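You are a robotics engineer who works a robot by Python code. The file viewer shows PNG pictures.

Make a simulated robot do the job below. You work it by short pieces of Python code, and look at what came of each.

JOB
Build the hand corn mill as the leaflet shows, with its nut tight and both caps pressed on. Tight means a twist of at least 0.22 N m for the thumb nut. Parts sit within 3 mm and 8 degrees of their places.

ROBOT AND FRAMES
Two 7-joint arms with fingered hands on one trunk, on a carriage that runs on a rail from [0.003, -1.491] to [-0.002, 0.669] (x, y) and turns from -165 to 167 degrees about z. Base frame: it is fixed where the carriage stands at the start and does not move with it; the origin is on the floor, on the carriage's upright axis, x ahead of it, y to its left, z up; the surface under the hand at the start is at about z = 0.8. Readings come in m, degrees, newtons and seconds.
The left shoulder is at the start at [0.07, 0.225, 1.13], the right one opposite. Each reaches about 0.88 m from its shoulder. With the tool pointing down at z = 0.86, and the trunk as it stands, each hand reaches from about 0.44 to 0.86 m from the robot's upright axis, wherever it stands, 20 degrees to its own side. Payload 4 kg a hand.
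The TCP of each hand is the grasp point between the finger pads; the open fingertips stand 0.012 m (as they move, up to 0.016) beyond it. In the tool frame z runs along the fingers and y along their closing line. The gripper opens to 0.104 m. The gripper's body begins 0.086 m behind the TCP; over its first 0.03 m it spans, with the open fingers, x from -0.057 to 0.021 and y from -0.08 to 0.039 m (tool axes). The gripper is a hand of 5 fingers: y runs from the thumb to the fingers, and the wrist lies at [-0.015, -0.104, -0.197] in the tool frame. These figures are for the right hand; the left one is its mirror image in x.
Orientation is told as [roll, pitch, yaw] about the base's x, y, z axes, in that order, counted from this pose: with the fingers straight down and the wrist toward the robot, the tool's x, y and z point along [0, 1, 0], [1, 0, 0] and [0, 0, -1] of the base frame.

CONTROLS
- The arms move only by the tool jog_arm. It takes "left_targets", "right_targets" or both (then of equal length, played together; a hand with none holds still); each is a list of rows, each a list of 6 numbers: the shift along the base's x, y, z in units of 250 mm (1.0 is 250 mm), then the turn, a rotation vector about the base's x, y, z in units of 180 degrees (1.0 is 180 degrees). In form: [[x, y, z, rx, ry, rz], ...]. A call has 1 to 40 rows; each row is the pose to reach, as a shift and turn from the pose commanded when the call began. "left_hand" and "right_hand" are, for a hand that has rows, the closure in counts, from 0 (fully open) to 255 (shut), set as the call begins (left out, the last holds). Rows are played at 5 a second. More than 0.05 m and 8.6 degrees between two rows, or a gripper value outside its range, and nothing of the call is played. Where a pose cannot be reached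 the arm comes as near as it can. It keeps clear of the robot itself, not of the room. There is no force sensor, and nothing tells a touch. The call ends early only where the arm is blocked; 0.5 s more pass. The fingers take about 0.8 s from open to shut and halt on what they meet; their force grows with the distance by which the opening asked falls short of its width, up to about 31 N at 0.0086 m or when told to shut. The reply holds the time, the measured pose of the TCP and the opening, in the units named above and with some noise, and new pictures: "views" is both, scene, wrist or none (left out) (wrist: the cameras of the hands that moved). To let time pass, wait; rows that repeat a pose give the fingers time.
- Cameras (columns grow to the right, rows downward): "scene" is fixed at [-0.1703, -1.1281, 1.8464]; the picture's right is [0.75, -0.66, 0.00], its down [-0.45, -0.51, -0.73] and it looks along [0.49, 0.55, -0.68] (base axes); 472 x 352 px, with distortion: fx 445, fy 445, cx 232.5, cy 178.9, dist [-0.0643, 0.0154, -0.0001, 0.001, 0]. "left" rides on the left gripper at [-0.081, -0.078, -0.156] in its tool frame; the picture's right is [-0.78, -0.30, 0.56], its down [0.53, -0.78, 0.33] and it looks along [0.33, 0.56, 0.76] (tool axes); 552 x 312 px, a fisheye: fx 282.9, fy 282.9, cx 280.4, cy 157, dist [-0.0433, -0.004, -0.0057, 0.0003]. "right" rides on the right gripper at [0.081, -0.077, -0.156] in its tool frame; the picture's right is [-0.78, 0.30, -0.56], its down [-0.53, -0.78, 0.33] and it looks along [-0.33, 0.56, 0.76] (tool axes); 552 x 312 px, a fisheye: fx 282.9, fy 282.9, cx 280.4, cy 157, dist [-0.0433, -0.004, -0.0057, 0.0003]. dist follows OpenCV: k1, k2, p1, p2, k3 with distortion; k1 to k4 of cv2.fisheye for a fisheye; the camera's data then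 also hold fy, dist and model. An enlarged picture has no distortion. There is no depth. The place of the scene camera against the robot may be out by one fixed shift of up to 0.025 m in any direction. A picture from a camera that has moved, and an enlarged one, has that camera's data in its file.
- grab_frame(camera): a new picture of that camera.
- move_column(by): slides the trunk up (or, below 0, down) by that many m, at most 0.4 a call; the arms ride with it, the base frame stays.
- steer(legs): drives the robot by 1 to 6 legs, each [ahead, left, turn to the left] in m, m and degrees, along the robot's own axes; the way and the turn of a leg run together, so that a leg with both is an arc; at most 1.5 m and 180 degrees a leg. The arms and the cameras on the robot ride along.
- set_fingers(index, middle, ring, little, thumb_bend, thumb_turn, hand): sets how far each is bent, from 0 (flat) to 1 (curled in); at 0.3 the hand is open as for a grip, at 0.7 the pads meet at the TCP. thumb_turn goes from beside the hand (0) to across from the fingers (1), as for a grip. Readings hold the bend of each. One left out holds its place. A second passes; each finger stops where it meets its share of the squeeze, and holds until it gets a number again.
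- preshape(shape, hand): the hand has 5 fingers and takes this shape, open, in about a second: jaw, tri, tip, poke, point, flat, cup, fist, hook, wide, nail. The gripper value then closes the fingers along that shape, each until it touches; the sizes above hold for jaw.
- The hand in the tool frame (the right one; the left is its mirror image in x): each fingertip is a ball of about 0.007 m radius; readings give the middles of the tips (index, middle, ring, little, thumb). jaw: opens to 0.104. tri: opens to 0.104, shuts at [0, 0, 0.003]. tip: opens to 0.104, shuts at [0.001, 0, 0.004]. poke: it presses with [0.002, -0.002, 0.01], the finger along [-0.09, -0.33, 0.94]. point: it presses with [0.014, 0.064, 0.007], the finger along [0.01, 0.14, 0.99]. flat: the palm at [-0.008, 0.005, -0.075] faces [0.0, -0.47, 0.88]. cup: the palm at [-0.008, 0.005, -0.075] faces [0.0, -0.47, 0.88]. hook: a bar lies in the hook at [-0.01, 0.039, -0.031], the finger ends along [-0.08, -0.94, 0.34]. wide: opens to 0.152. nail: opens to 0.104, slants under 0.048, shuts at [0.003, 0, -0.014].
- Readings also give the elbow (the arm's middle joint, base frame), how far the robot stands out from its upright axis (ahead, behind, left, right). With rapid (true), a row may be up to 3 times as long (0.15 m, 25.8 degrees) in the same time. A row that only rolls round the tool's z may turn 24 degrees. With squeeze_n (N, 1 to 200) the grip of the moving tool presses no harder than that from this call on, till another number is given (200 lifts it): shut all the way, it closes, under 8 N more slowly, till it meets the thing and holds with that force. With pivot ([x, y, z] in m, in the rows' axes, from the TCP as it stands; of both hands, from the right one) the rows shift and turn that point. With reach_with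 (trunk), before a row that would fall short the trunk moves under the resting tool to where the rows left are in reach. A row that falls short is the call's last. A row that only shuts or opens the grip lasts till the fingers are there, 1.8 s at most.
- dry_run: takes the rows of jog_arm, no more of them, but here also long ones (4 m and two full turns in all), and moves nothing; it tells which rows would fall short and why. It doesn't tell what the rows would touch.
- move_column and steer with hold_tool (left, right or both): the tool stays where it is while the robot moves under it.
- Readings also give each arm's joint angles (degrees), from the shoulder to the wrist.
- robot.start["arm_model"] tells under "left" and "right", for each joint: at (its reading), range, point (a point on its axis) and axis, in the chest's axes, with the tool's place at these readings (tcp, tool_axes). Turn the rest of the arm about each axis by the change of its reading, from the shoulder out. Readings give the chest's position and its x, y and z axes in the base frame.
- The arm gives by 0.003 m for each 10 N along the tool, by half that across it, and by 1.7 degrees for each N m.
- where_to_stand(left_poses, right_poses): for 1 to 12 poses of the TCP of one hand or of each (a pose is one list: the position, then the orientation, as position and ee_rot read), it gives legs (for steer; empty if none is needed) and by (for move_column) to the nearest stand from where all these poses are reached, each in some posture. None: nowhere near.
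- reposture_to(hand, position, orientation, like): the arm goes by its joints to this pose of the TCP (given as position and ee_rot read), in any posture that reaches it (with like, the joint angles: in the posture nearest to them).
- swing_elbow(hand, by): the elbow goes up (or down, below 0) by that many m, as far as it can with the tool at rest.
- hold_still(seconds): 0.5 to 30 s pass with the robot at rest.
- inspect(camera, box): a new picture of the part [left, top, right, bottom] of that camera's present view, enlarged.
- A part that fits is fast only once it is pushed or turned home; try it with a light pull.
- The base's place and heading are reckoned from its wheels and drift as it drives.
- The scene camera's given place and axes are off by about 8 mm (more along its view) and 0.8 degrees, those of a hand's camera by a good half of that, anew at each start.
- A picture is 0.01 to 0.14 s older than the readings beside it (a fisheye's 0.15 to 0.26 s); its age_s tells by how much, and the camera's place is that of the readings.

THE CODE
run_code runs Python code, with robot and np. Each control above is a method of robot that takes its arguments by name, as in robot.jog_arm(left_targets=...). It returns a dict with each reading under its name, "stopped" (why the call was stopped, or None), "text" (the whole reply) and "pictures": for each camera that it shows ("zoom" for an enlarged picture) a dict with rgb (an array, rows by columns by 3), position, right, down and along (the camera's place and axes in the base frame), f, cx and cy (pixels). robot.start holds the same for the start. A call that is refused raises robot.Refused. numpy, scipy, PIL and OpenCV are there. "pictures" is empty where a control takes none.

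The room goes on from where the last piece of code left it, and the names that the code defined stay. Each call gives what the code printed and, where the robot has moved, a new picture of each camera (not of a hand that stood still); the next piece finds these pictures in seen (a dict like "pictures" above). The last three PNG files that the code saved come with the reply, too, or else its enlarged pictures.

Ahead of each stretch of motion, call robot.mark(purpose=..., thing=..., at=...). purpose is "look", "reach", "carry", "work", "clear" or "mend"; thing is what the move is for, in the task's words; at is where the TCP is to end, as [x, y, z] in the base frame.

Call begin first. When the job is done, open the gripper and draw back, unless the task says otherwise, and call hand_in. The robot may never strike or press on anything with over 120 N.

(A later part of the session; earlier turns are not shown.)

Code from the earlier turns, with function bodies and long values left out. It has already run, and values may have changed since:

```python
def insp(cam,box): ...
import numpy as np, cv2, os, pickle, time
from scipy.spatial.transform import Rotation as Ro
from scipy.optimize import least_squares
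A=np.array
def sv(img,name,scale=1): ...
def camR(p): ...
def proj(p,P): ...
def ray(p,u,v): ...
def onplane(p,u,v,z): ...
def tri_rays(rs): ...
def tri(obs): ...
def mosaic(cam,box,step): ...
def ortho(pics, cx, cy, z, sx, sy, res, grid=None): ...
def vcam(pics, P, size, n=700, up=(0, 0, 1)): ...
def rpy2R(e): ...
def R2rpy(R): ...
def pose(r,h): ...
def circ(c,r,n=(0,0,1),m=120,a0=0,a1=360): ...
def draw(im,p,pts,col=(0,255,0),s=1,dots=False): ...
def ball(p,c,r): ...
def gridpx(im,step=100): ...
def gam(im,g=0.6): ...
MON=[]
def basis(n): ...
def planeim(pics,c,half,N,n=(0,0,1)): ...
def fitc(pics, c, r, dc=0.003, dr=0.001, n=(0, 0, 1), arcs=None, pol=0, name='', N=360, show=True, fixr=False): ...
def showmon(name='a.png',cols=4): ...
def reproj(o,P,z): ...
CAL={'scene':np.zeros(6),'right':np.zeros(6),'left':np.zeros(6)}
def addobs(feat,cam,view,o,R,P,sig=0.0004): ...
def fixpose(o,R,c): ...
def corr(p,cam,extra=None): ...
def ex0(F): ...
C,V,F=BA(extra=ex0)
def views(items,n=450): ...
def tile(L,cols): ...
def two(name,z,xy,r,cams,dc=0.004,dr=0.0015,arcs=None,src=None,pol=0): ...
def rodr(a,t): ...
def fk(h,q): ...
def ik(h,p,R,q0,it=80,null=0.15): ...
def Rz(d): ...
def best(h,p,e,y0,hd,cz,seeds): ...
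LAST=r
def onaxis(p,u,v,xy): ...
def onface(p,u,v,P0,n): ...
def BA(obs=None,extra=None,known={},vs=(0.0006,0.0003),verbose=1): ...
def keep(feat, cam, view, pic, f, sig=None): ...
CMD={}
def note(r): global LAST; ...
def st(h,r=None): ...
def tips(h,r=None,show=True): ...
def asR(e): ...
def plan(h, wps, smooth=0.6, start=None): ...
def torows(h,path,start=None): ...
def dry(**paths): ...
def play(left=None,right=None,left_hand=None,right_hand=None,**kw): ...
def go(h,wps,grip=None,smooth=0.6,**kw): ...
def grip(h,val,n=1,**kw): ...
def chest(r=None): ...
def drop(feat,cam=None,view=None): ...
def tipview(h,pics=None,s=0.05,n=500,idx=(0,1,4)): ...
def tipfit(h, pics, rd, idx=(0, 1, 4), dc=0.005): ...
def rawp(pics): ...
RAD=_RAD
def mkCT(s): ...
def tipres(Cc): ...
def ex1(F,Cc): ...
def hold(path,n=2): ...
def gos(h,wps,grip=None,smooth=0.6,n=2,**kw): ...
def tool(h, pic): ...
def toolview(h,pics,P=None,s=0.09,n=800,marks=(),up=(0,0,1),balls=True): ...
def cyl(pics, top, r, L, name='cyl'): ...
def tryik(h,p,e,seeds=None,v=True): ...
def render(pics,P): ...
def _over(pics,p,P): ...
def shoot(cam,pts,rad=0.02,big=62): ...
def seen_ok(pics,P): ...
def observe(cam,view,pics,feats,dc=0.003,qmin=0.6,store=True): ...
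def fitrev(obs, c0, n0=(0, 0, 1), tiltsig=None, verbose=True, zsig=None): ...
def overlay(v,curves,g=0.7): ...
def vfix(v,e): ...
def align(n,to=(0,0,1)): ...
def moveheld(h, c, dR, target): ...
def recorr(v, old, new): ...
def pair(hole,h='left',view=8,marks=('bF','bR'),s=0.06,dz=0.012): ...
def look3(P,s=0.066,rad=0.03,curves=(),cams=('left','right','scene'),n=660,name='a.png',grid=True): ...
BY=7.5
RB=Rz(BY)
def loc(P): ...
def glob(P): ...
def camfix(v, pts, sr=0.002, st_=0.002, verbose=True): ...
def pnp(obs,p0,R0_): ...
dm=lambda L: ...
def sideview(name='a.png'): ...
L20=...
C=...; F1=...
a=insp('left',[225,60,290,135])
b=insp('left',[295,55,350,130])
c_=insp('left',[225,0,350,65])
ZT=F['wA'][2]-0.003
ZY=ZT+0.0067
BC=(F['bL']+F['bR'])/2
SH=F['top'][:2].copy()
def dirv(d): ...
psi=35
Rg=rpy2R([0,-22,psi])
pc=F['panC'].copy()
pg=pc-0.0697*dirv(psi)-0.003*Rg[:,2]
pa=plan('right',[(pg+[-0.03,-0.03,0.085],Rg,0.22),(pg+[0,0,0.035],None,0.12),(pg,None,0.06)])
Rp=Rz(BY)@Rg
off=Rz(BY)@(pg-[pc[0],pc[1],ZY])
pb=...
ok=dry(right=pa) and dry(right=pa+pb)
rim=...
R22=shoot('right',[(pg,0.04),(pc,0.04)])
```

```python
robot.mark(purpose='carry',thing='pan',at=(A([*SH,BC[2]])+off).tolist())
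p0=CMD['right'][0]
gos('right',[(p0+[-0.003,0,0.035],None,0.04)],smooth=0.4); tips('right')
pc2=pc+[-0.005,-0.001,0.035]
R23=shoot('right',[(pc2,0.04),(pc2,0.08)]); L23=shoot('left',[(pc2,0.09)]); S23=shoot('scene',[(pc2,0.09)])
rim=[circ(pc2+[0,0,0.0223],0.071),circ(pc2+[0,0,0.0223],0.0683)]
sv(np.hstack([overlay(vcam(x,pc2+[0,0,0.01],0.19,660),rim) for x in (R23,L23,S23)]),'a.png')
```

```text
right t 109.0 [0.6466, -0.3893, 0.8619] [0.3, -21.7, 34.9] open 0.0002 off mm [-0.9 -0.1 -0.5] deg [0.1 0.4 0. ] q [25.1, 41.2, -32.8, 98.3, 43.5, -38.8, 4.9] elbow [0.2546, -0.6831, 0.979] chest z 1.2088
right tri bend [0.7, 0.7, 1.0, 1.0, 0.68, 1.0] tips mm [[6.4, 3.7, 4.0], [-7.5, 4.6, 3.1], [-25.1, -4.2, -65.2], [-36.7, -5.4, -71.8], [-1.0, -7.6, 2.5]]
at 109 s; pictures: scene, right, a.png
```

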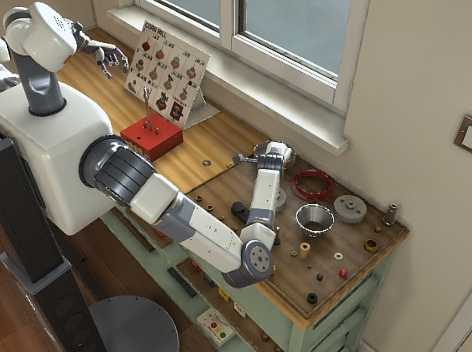

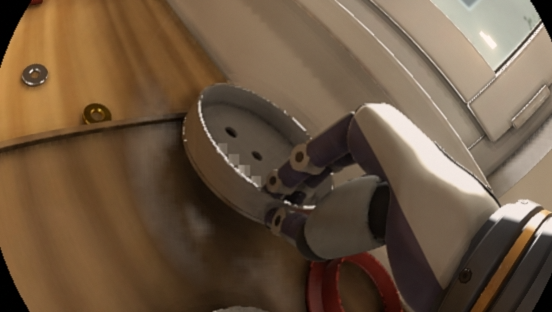

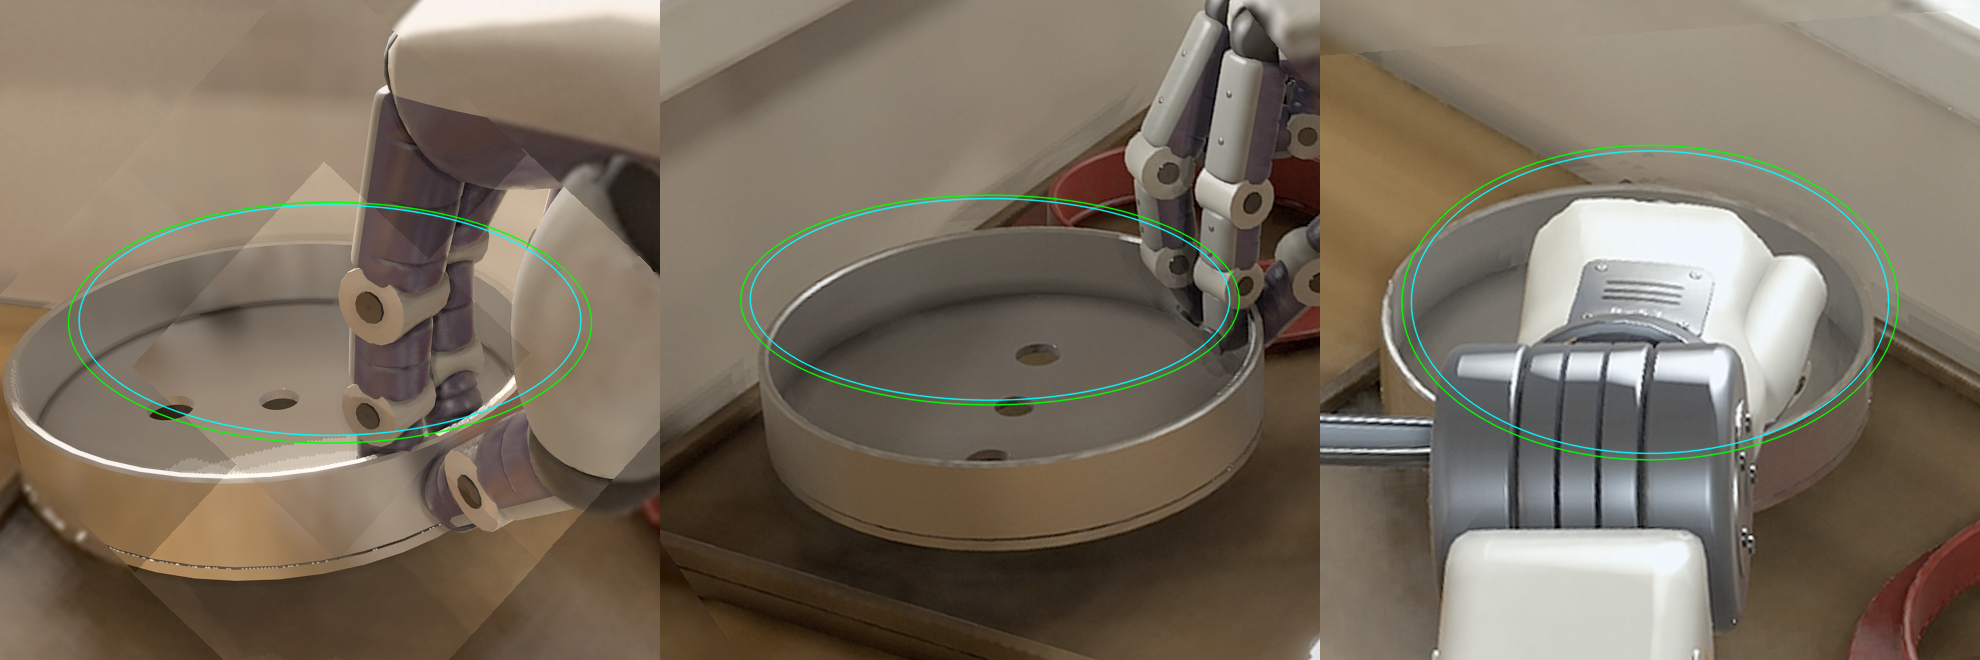

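```python
lib12=r'''
def fitbody(obs,p0,R0_,prior=None,verbose=True):
    # obs: ('pt',model point,pic,u,v) or ('rim',(centre,radius),pic,u,v) or ('side',radius,pic,u,v); the axis is the model's z
    rs=[(k,m,A(v['position'],float),ray(v,u,w)) for k,m,v,u,w in obs]
    def res(x):
        R=Ro.from_rotvec(x[3:]).as_matrix()@R0_; n=R[:,2]; out=[]
        for k,m,o,d in rs:
            if k=='pt': e=x[:3]+R@A(m,float)-o; a=np.cross(d,[0,0,1.]); a/=np.linalg.norm(a); out+=[e@a,e@np.cross(d,a)]
            elif k=='side': w=np.cross(d,n); out.append(abs((x[:3]-o)@w)/np.linalg.norm(w)-m)
            else:
                cc=x[:3]+R@A(m[0],float); P=o+d*((cc-o)@n)/(d@n); e=P-cc; L=np.linalg.norm(e); t=np.cross(n,e/L); mm=np.cross(t,d); mm/=np.linalg.norm(mm)
                out.append((L-m[1])*abs(mm@e/L))
        return np.r_[A(out)/0.0003,x[3:]/np.radians(prior if prior is not None else 60.)]
    s=least_squares(res,np.r_[p0,0,0,0],x_scale=[0.001]*3+[0.02]*3,loss='soft_l1'); R=Ro.from_rotvec(s.x[3:]).as_matrix()@R0_
    sd=np.sqrt(np.diag(np.linalg.pinv(s.jac.T@s.jac)))
    if verbose: print('p',s.x[:3].round(4),'rpy',Ro.from_matrix(R).as_euler('xyz',degrees=True).round(1),'axis',R[:,2].round(3),'sd',(sd[:3]*1000).round(1),np.degrees(sd[3:]).round(1),'res',(s.fun[:-3]*0.3).round(1) if len(s.fun)<40 else round(float(np.median(np.abs(s.fun))*0.3),2))
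    return s.x[:3],R
def mcirc(p,R,c,r): return circ(p+R@A(c,float),r,R[:,2])
'''
open('/workdir/lib11.py','w').write(lib12); exec(lib12)
vR,vL,vS=[vcam(x,pc2+[0,0,0.01],0.19,660) for x in (R23,L23,S23)]
RIM=([0,0,0.0223],0.071); hC,hL,hR=[0,0,0],[0,0.031,0],[0,-0.031,0]
pp,RP=fitbody([('pt',hC,vR,278,399),('pt',hL,vR,171,408),('pt',hC,vL,354,406),('pt',hR,vL,378,354),('rim',RIM,vR,4,385),('rim',RIM,vR,230,481),('rim',RIM,vR,300,241),('rim',RIM,vL,98,352),('rim',RIM,vL,340,468),('rim',RIM,vL,370,226),('rim',RIM,vS,310,183),('rim',RIM,vS,62,320),('rim',RIM,vS,556,340)],pc2,np.eye(3))
pancur=lambda p,R:[mcirc(p,R,*RIM),mcirc(p,R,hC,0.0056),mcirc(p,R,hL,0.0066),mcirc(p,R,hR,0.0066)]
sv(np.hstack([overlay(x,pancur(pp,RP)) for x in (vR,vL,vS)]),'a.png')
```

```text
p [ 0.6895 -0.3387  0.84  ] rpy [-3.3  3.8 15.2] axis [0.049 0.073 0.996] sd [0.2 0.2 0.2] [0.2 0.2 0.6] res [  1.1   0.1   0.6  -0.    0.    0.   -0.1  -0.    0.1   0.    0.1  -0.1   0.    0.1  -0.1 -12.   12.4]
at 109 s; pictures: a.png
```

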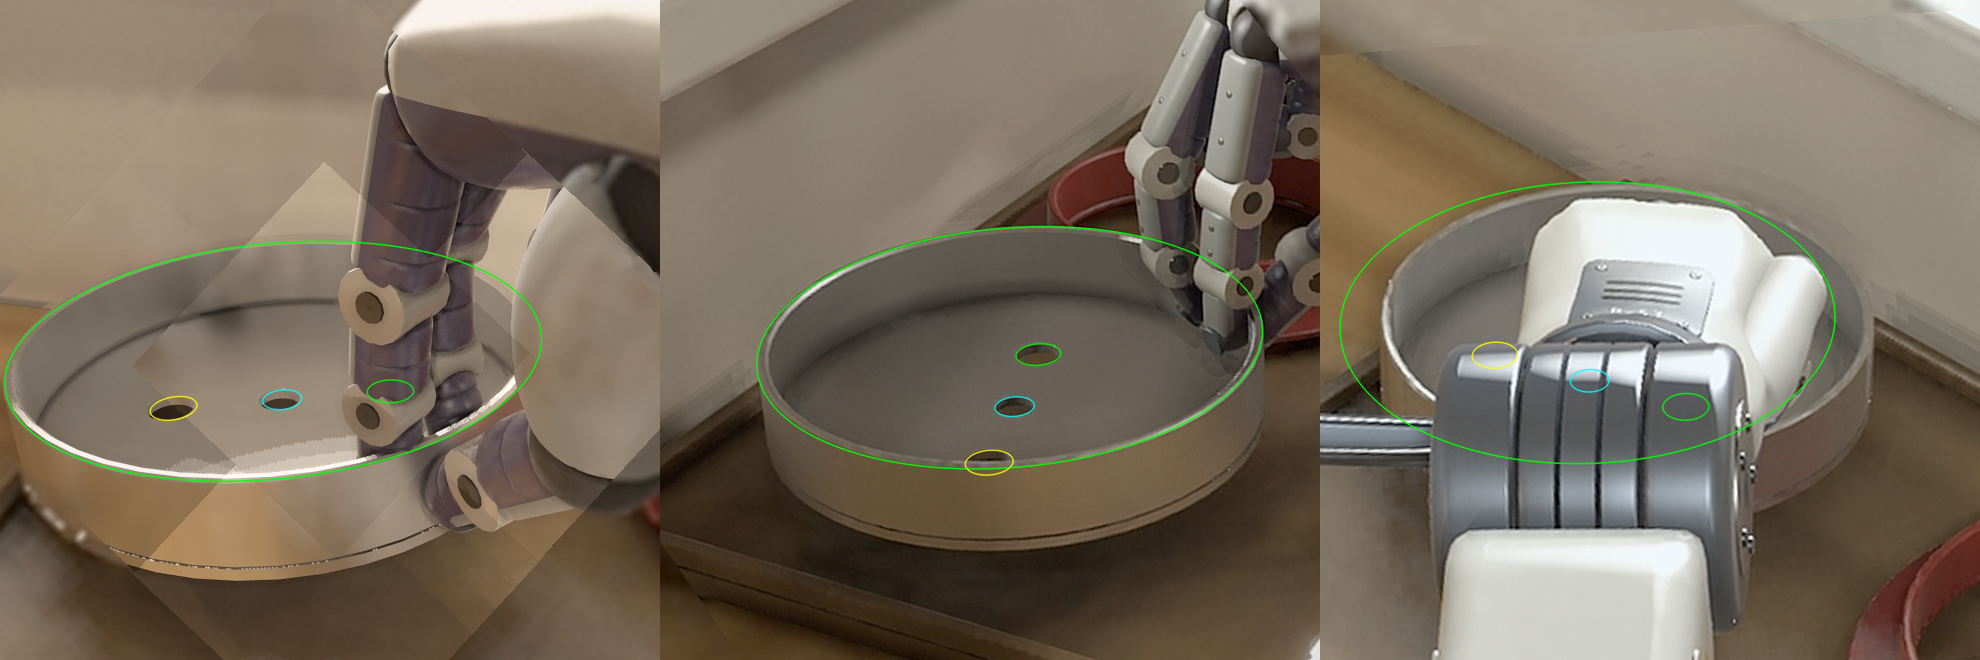

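```python
note(robot.hold_still(seconds=1.0)); tips('right')
R23=shoot('right',[(pc2,0.04),(pc2,0.08)]); L23=shoot('left',[(pc2,0.09)]); S23=shoot('scene',[(pc2,0.09)])
print([x[0]['age_s'] for x in (R23,L23,S23)])
vR,vL,vS=[vcam(x,pc2+[0,0,0.01],0.19,660) for x in (R23,L23,S23)]
sv(np.hstack([gridpx(overlay(x,pancur(pp,RP))) for x in (vR,vL,vS)]),'a.png')
```

```text
right tri bend [0.7, 0.7, 1.0, 1.0, 0.68, 1.0] tips mm [[6.4, 3.7, 4.0], [-7.5, 4.6, 3.1], [-25.1, -4.2, -65.2], [-36.7, -5.4, -71.8], [0.2, -8.4, 1.1]]
[0.227, 0.228, 0.018]
at 110 s; pictures: scene, a.png
```

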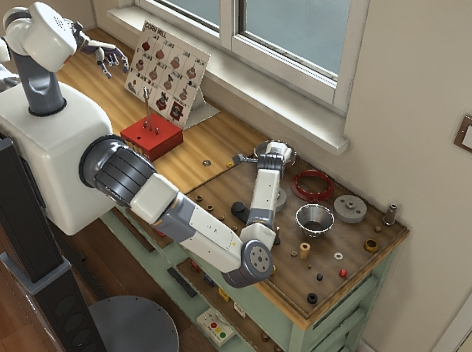

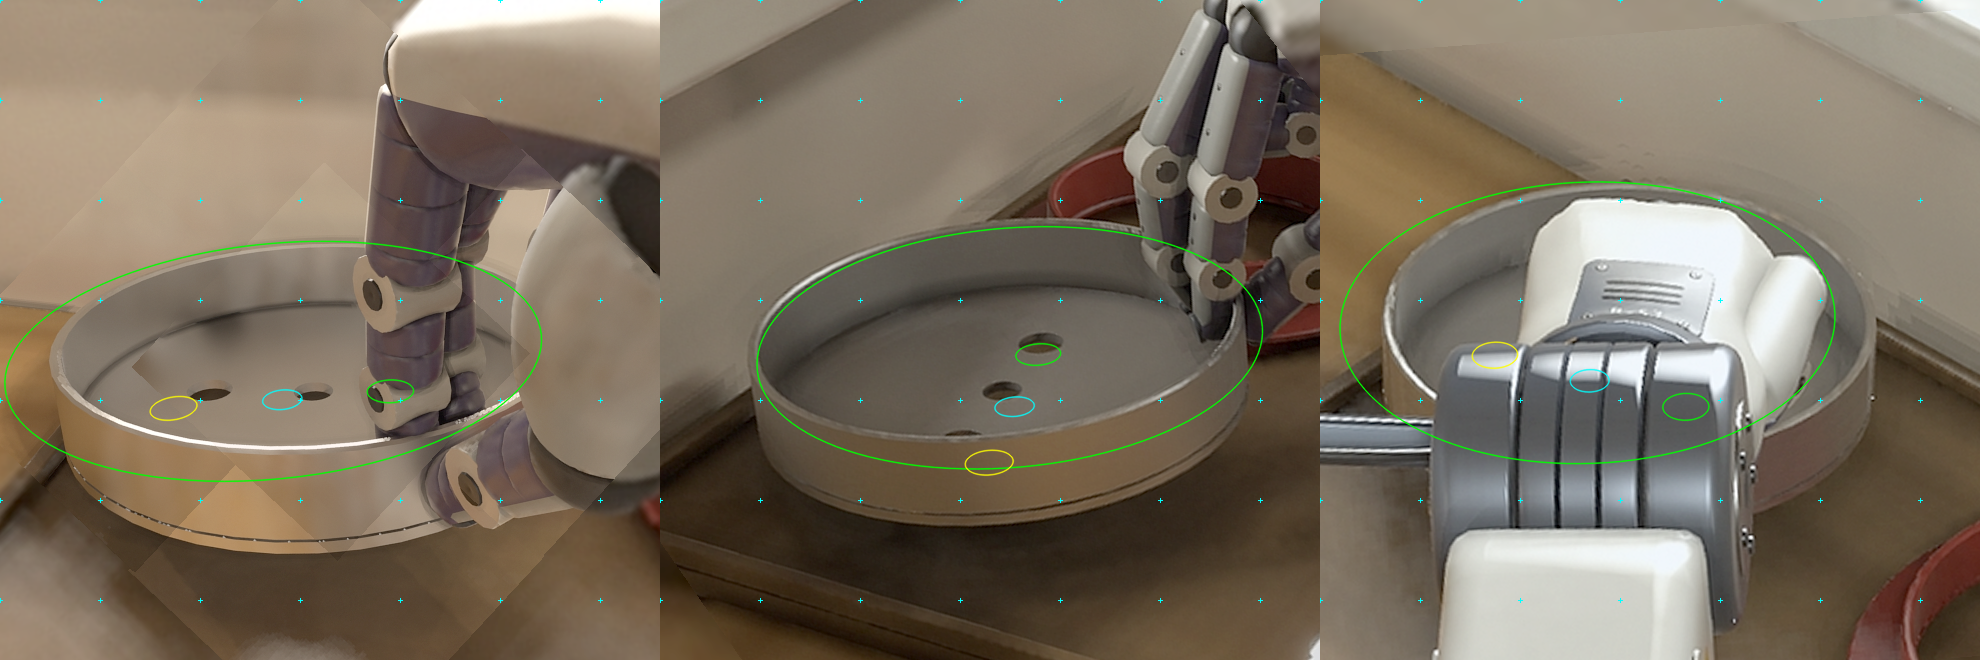

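```python
pp,RP=fitbody([('pt',hC,vR,313,391),('pt',hL,vR,209,392),('pt',hC,vL,342,391),('pt',hR,vL,380,343),('rim',RIM,vR,50,355),('rim',RIM,vR,280,450),('rim',RIM,vR,320,243),('rim',RIM,vL,88,345),('rim',RIM,vL,330,439),('rim',RIM,vL,370,217),('rim',RIM,vS,310,183),('rim',RIM,vS,63,320),('rim',RIM,vS,556,340)],pc2,np.eye(3))
sv(np.hstack([overlay(x,pancur(pp,RP)) for x in (vR,vL,vS)]),'a.png')
dR=Rz(BY)@RP.T; pn,Rn=moveheld('right',pp,dR,[*SH,1.06]); print(pn,R2rpy(Rn))
```

```text
p [ 0.6975 -0.3465  0.8395] rpy [-2.3  5.7  7.9] axis [0.092 0.053 0.994] sd [0.2 0.2 0.2] [0.3 0.2 1. ] res [ 0.5 -0.6  0.5 -1.   0.2 -0.  -0.3  0.  -0.   0.  -0.1  0.  -0.1  0.9  0.4 -0.4  0.3]
[ 0.3977 -0.0085  1.0759] [ -0.5859 -28.0876  34.7306]
at 110 s; pictures: a.png
```

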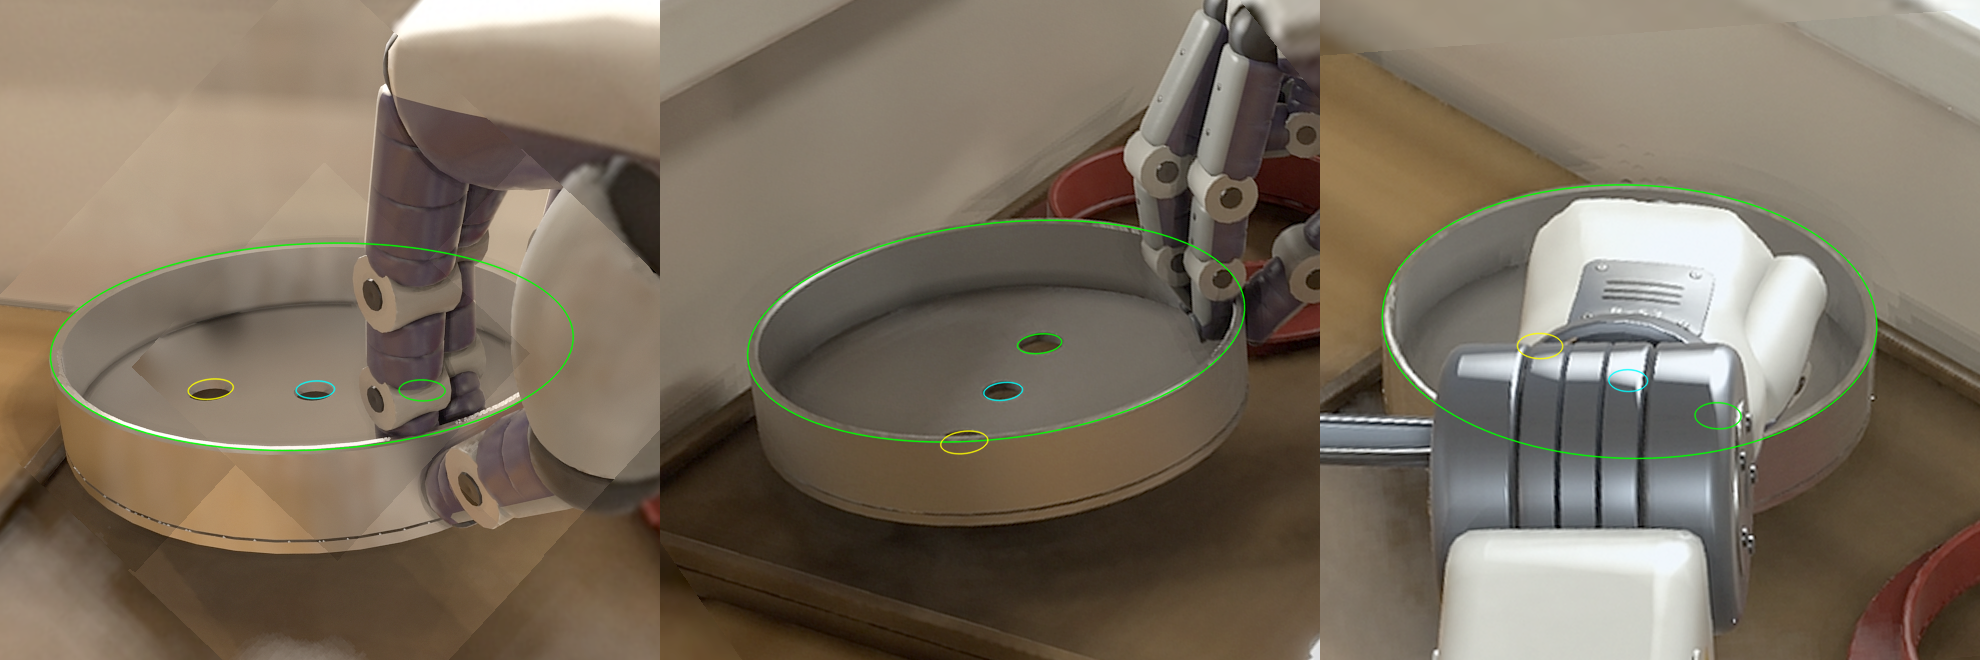

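```python
off=pn-A([*SH,1.06])
pb=hold(plan('right',[(A([0.655,-0.32,0.885])+off,Rn,0.08),(A([0.53,-0.14,1.05])+off,None,0.13),(A([0.48,-0.05,1.078])+off,None,0.12),(A([*SH,1.075])+off,None,0.09),(A([*SH,1.06])+off,None,0.04)],smooth=1.0),4)
if dry(right=pb):
    play(right=pb); tips('right')
    pc2=A([*SH,1.06])
    R24=shoot('right',[(pc2,0.04),(pc2,0.08)]); L24=shoot('left',[(pc2,0.035),(pc2,0.085),(F['bF'],0.015),(F['pL'],0.015),(F['wB'],0.02),(F['cup1'],0.015)]); S24=shoot('scene',[(pc2,0.09)])
    _=observe('left',24,L24,['bF','pL','wB','cup1'],0.003,qmin=0.4); MON.clear()
    vR,vL,vS=[vcam(x,pc2+[0,0,0.005],0.17,660) for x in (R24,L24,S24)]
    sv(np.hstack([gridpx(overlay(x,pancur(pc2,RB)+[circ(F['top'],0.003)])) for x in (vR,vL,vS)]),'a.png')
```

```text
dry right 35 every row is in reach
right t 117.5 [0.3985, -0.0088, 1.0763] [-0.4, -27.9, 34.7] open 0.0002 off mm [ 0.8 -0.3  0.4] deg [0.  0.2 0.1] q [70.1, -6.4, -78.9, 114.2, 10.4, -98.0, 71.5] elbow [0.4071, -0.3874, 1.0965] chest z 1.2073
right tri bend [0.71, 0.7, 1.0, 1.0, 0.68, 1.0] tips mm [[10.9, 2.5, 2.7], [-7.5, 4.6, 3.1], [-25.1, -4.2, -65.2], [-36.7, -5.4, -71.8], [-0.9, -8.8, 2.5]]
left 24 {'bF': (-0.4, -0.5, 0.72), 'pL': (-0.3, -0.8, 0.47), 'wB': (-0.2, 2.1, 0.49), 'cup1': (-0.9, -0.8, 0.56)}
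at 118 s; pictures: scene, right, a.png
```

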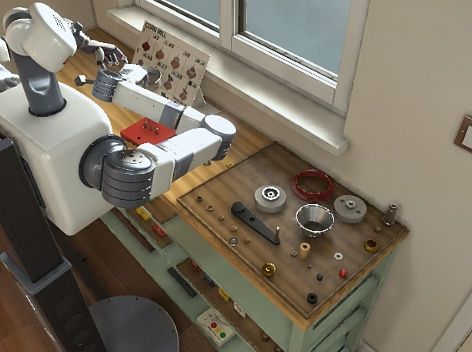

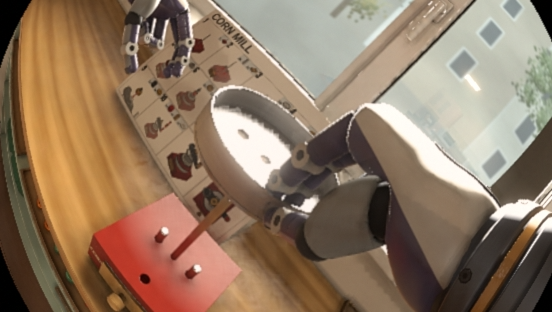

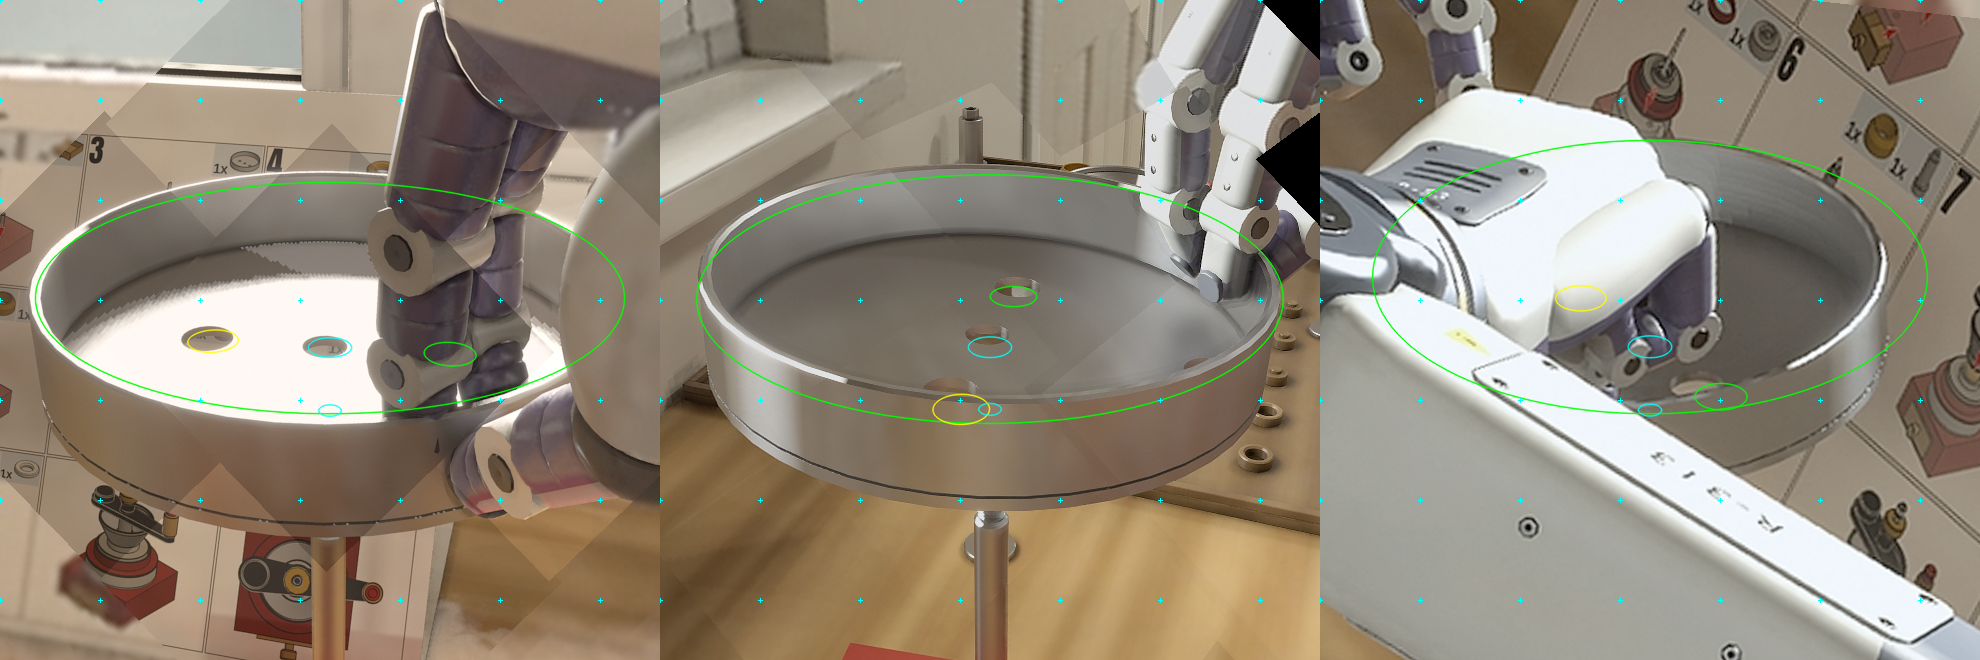

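```python
def sample(n=6,dt=0.5):
    ims=[]
    for i in range(n):
        note(robot.hold_still(seconds=dt)); T=tips('right',show=False)
        a=shoot('right',[(pc2,0.045)]); s=shoot('scene',[(pc2,0.09)])
        print(LAST['time'],LAST['right_bend'],(T[[0,1,4]]*1000).round(1).tolist(),a[0]['age_s'],s[0]['age_s'])
        ims.append(np.vstack([overlay(vcam(a,pc2+[0,0,0.005],0.12,320),pancur(pc2,RB)),overlay(vcam(s,pc2+[0,0,0.005],0.17,320),pancur(pc2,RB)[:1])]))
    sv(np.hstack(ims),'a.png')
sample()
```

```text
118.0 [0.7, 0.7, 1.0, 1.0, 0.68, 1.0] [[9.7, 4.0, 4.2], [-9.3, 5.3, 4.6], [-0.8, -7.8, 1.6]] 0.227 0.018
118.5 [0.7, 0.7, 1.0, 1.0, 0.68, 1.0] [[7.8, 3.9, 4.2], [-8.4, 5.0, 4.2], [-0.3, -7.3, 1.7]] 0.236 0.027
119.0 [0.7, 0.71, 1.0, 1.0, 0.68, 1.0] [[9.4, 4.7, 4.2], [-14.5, 5.6, 4.4], [-1.6, -8.5, 2.2]] 0.212 0.037
119.5 [0.71, 0.7, 1.0, 1.0, 0.68, 1.0] [[10.1, 1.9, 4.4], [-10.3, 6.1, 4.3], [-1.6, -8.5, 2.2]] 0.221 0.046
120.1 [0.71, 0.7, 1.0, 1.0, 0.68, 1.0] [[12.8, 2.0, 3.1], [-9.7, 6.0, 4.4], [-1.6, -8.5, 2.2]] 0.231 0.022
120.6 [0.7, 0.7, 1.0, 1.0, 0.69, 1.0] [[9.2, 3.6, 3.9], [-7.4, 5.3, 3.8], [0.0, -8.3, 2.3]] 0.24 0.032
at 121 s; pictures: scene, a.png
```

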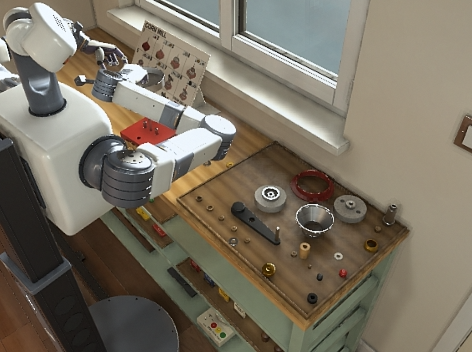

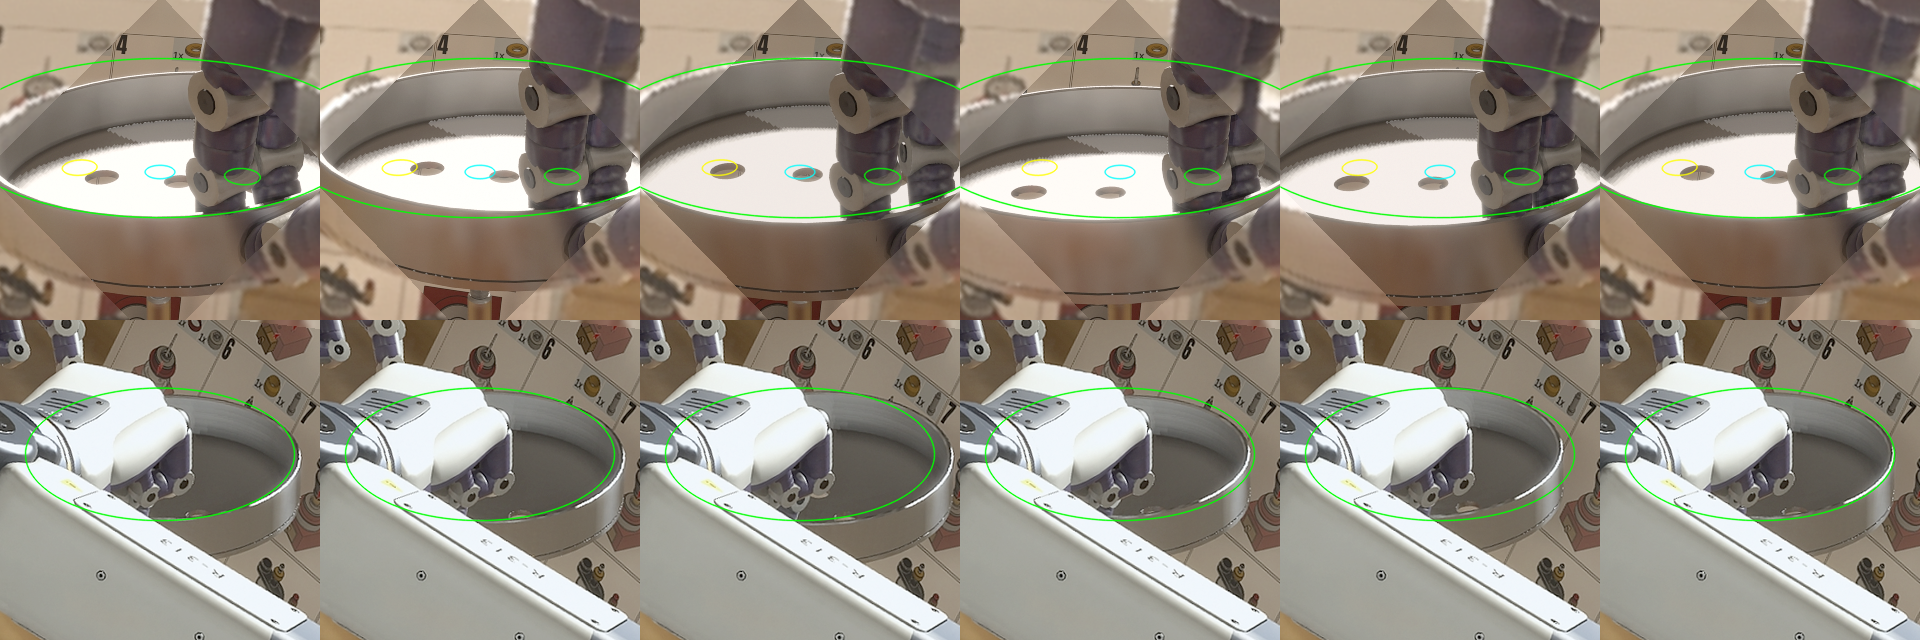

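```python
play(right=[CMD['right']]*2,right_hand=255,squeeze_n=200)
sample(4)
```

```text
right t 121.3 [0.3985, -0.0089, 1.0764] [-0.4, -28.0, 34.7] open 0.0 off mm [ 0.8 -0.4  0.5] deg [0.1 0.2 0.1] q [70.2, -6.4, -78.9, 114.2, 10.4, -98.0, 71.6] elbow [0.4071, -0.3874, 1.0965] chest z 1.2073
121.8 [0.7, 0.71, 1.0, 1.0, 0.68, 1.0] [[8.3, 3.9, 4.6], [-9.7, 5.9, 4.5], [-0.6, -6.8, 1.7]] 0.232 0.023
122.3 [0.7, 0.71, 1.0, 1.0, 0.68, 1.0] [[10.4, 4.7, 4.0], [-9.7, 5.9, 4.5], [-0.6, -6.8, 1.7]] 0.208 0.033
122.8 [0.7, 0.71, 1.0, 1.0, 0.68, 1.0] [[10.4, 4.7, 4.0], [-9.7, 5.9, 4.5], [-0.6, -6.8, 1.7]] 0.217 0.042
123.4 [0.7, 0.71, 1.0, 1.0, 0.68, 1.0] [[10.4, 4.7, 4.0], [-9.7, 5.9, 4.5], [-0.6, -6.8, 1.7]] 0.227 0.018
at 123 s; pictures: scene, a.png
```

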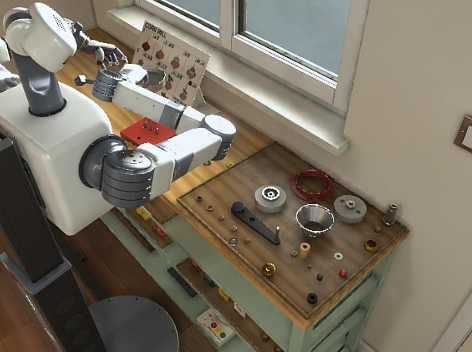

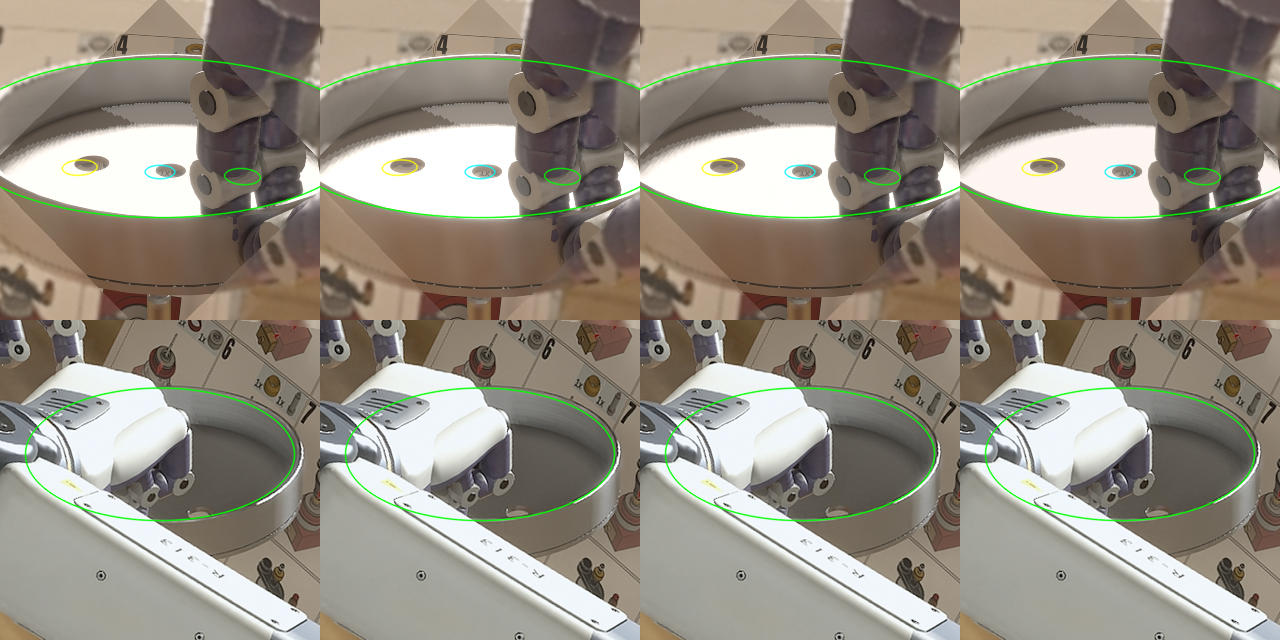

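```python
lib13=r'''
def tie(cam,view,pics,feats,dc=0.004,qmin=0.42,store=False,sr=0.0015,st_=0.0012,show=False):
    # tie a set of pictures to landmarks
    n0=len(MON); o=observe(cam,view,pics,feats,dc,qmin=qmin,store=store)
    if not show: del MON[n0:]
    g=pics[0]; pts=[(F[k],*proj(g,f['c'])) for k,f in o.items() if f['q']>=qmin and abs(f['r']-RAD[k])<0.0004+0.01*RAD[k]]
    if not pts: print('no landmarks'); return pics
    g2=camfix(g,pts,sr,st_)
    return [{**q,'position':g2['position'],'right':g2['right'],'down':g2['down'],'along':g2['along']} for q in pics]
def rims(pics,p,R,c,r,dc=0.003,dr=0.0004,arcs=None,name='',pol=0,every=3):
    # edge points of a circle of the body, as observations for fitbody
    f=fitc(pics,p+R@A(c,float),r,dc,dr,n=R[:,2],arcs=arcs,name=name,pol=pol); g=pics[-1]; g={**g,'model':None}
    return f,[('rim',(c,r),g,*q) for q in proj(g,f['pts'][::every])],('pt',c,g,*proj(g,f['c']))
'''
open('/workdir/lib12.py','w').write(lib13); exec(lib13)
F['pR']=F['bR']+[0,0,0.0244]
R25=shoot('right',[(pc2+RB@[0,0.015,0],0.03),(pc2,0.08),(F['bF'],0.012),(F['pL'],0.012),(F['pR'],0.012)]); L25=shoot('left',[(pc2,0.045),(pc2,0.085),(F['bF'],0.015),(F['pL'],0.015),(F['wB'],0.02),(F['cup1'],0.015)]); S25=shoot('scene',[(pc2,0.09)])
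R25=tie('right',25,R25,['bF','pL','pR'],show=True); L25=tie('left',25,L25,['bF','pL','cup1'],show=True)
ob=[]
for pics,nm in ((R25,'r'),(L25,'l')):
    for c_,r2 in ((hC,0.0056),(hL,0.0066),(hR,0.0066)):
        f,_,pt=rims(pics,pc2,RB,c_,r2,0.006,name=nm); print(nm,c_,round(f['q'],2))
        if f['q']>0.55 and not(nm=='r' and c_ is hR): ob.append(pt)
showmon('b.png',6)
pp,RP=fitbody(ob,pc2,RB,prior=3)
vR,vL,vS=[vcam(x,pc2+[0,0,0.005],0.17,660) for x in (R25,L25,S25)]
sv(np.hstack([gridpx(overlay(x,pancur(pp,RP)+[A([F['top'],BC])])) for x in (vR,vL,vS)]),'a.png')
```

```text
right 25 {'bF': (-2.1, -0.3, 0.88), 'pL': (-2.0, -0.3, 0.64), 'pR': (-2.3, -0.4, 0.51)}
camfix deg [ 0.03  0.03 -0.01] mm [1.5 0.2 0.5] res [0.1 0.2 0.2]
left 25 {'bF': (-0.4, -0.5, 0.75), 'pL': (-0.1, -0.8, 0.48), 'cup1': (-0.8, -0.9, 0.63)}
camfix deg [ 0.01 -0.04 -0.04] mm [ 0.1  0.3 -0.3] res [0.1 0.2 0.1]
r [0, 0, 0] 0.79
r [0, 0.031, 0] 0.79
r [0, -0.031, 0] 0.33
l [0, 0, 0] 0.63
l [0, 0.031, 0] 0.61
l [0, -0.031, 0] 0.61
p [0.4524 0.0324 1.061 ] rpy [-0.1 -0.   4.6] axis [-0.     0.002  1.   ] sd [0.2 0.2 0.2] [0.6 3.  0.5] res [ 0.1 -0.3  0.1 -0.3 -0.1  0.1  0.2  0.5  0.1  0.1]
at 123 s; pictures: b.png, a.png
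```

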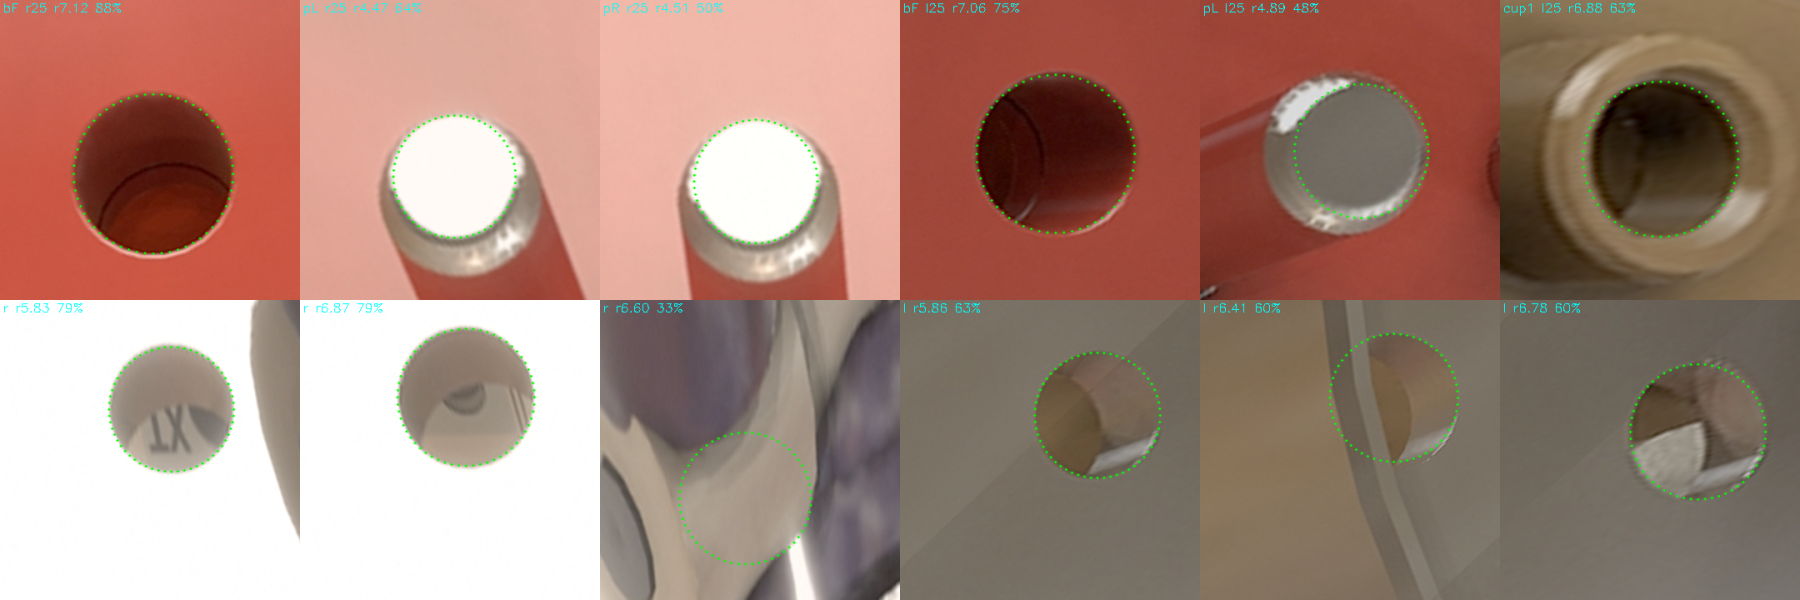

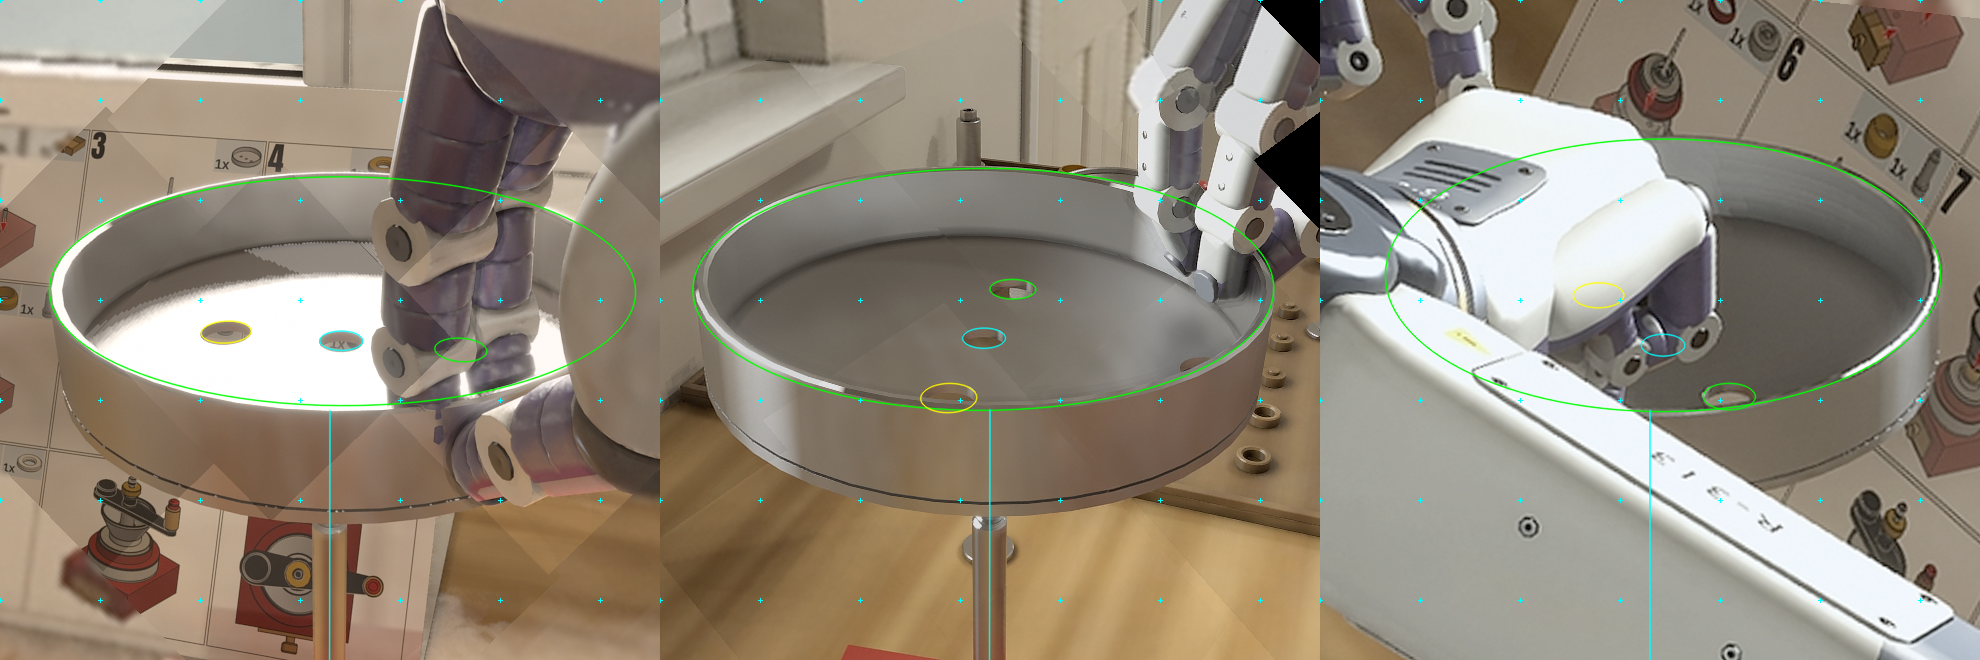

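```python
pn,Rn=moveheld('right',pp,Rz(BY)@RP.T,[*SH,1.049])
gos('right',[(pn,Rn,0.02),(pn-[0,0,0.024],None,0.025)],smooth=0.4); tips('right')
pc2=A([*SH,1.025])
def views3(P,s,curves,rad=None,cams=('right','left','scene'),n=660,name='a.png',pics=None):
    pics=pics or {}
    for c_ in cams:
        if c_ not in pics: pics[c_]=shoot(c_,[(P,(rad or s/2) if c_!='scene' else max(0.05,s/2))])
    vs={c_:vcam(pics[c_],P,s,n) for c_ in cams}
    sv(np.hstack([gridpx(overlay(vs[c_],curves)) for c_ in cams]),name); return vs
vv=views3(pc2+[0,0,0.005],0.17,pancur(pc2,RB))
```

```text
right t 126.0 [0.3979, -0.0091, 1.039] [-0.5, -28.1, 37.4] open 0.0 off mm [ 0.6 -0.3 -0.8] deg [-0.1  0.  -0.1] q [76.8, -2.7, -89.3, 114.6, 13.5, -90.4, 82.5] elbow [0.422, -0.4055, 1.1324] chest z 1.2086
right tri bend [0.7, 0.71, 1.0, 1.0, 0.68, 1.0] tips mm [[8.1, 4.0, 4.3], [-9.7, 5.9, 4.5], [-25.1, -4.2, -65.2], [-36.7, -5.4, -71.8], [0.4, -7.7, 2.1]]
at 126 s; pictures: scene, right, a.png
```

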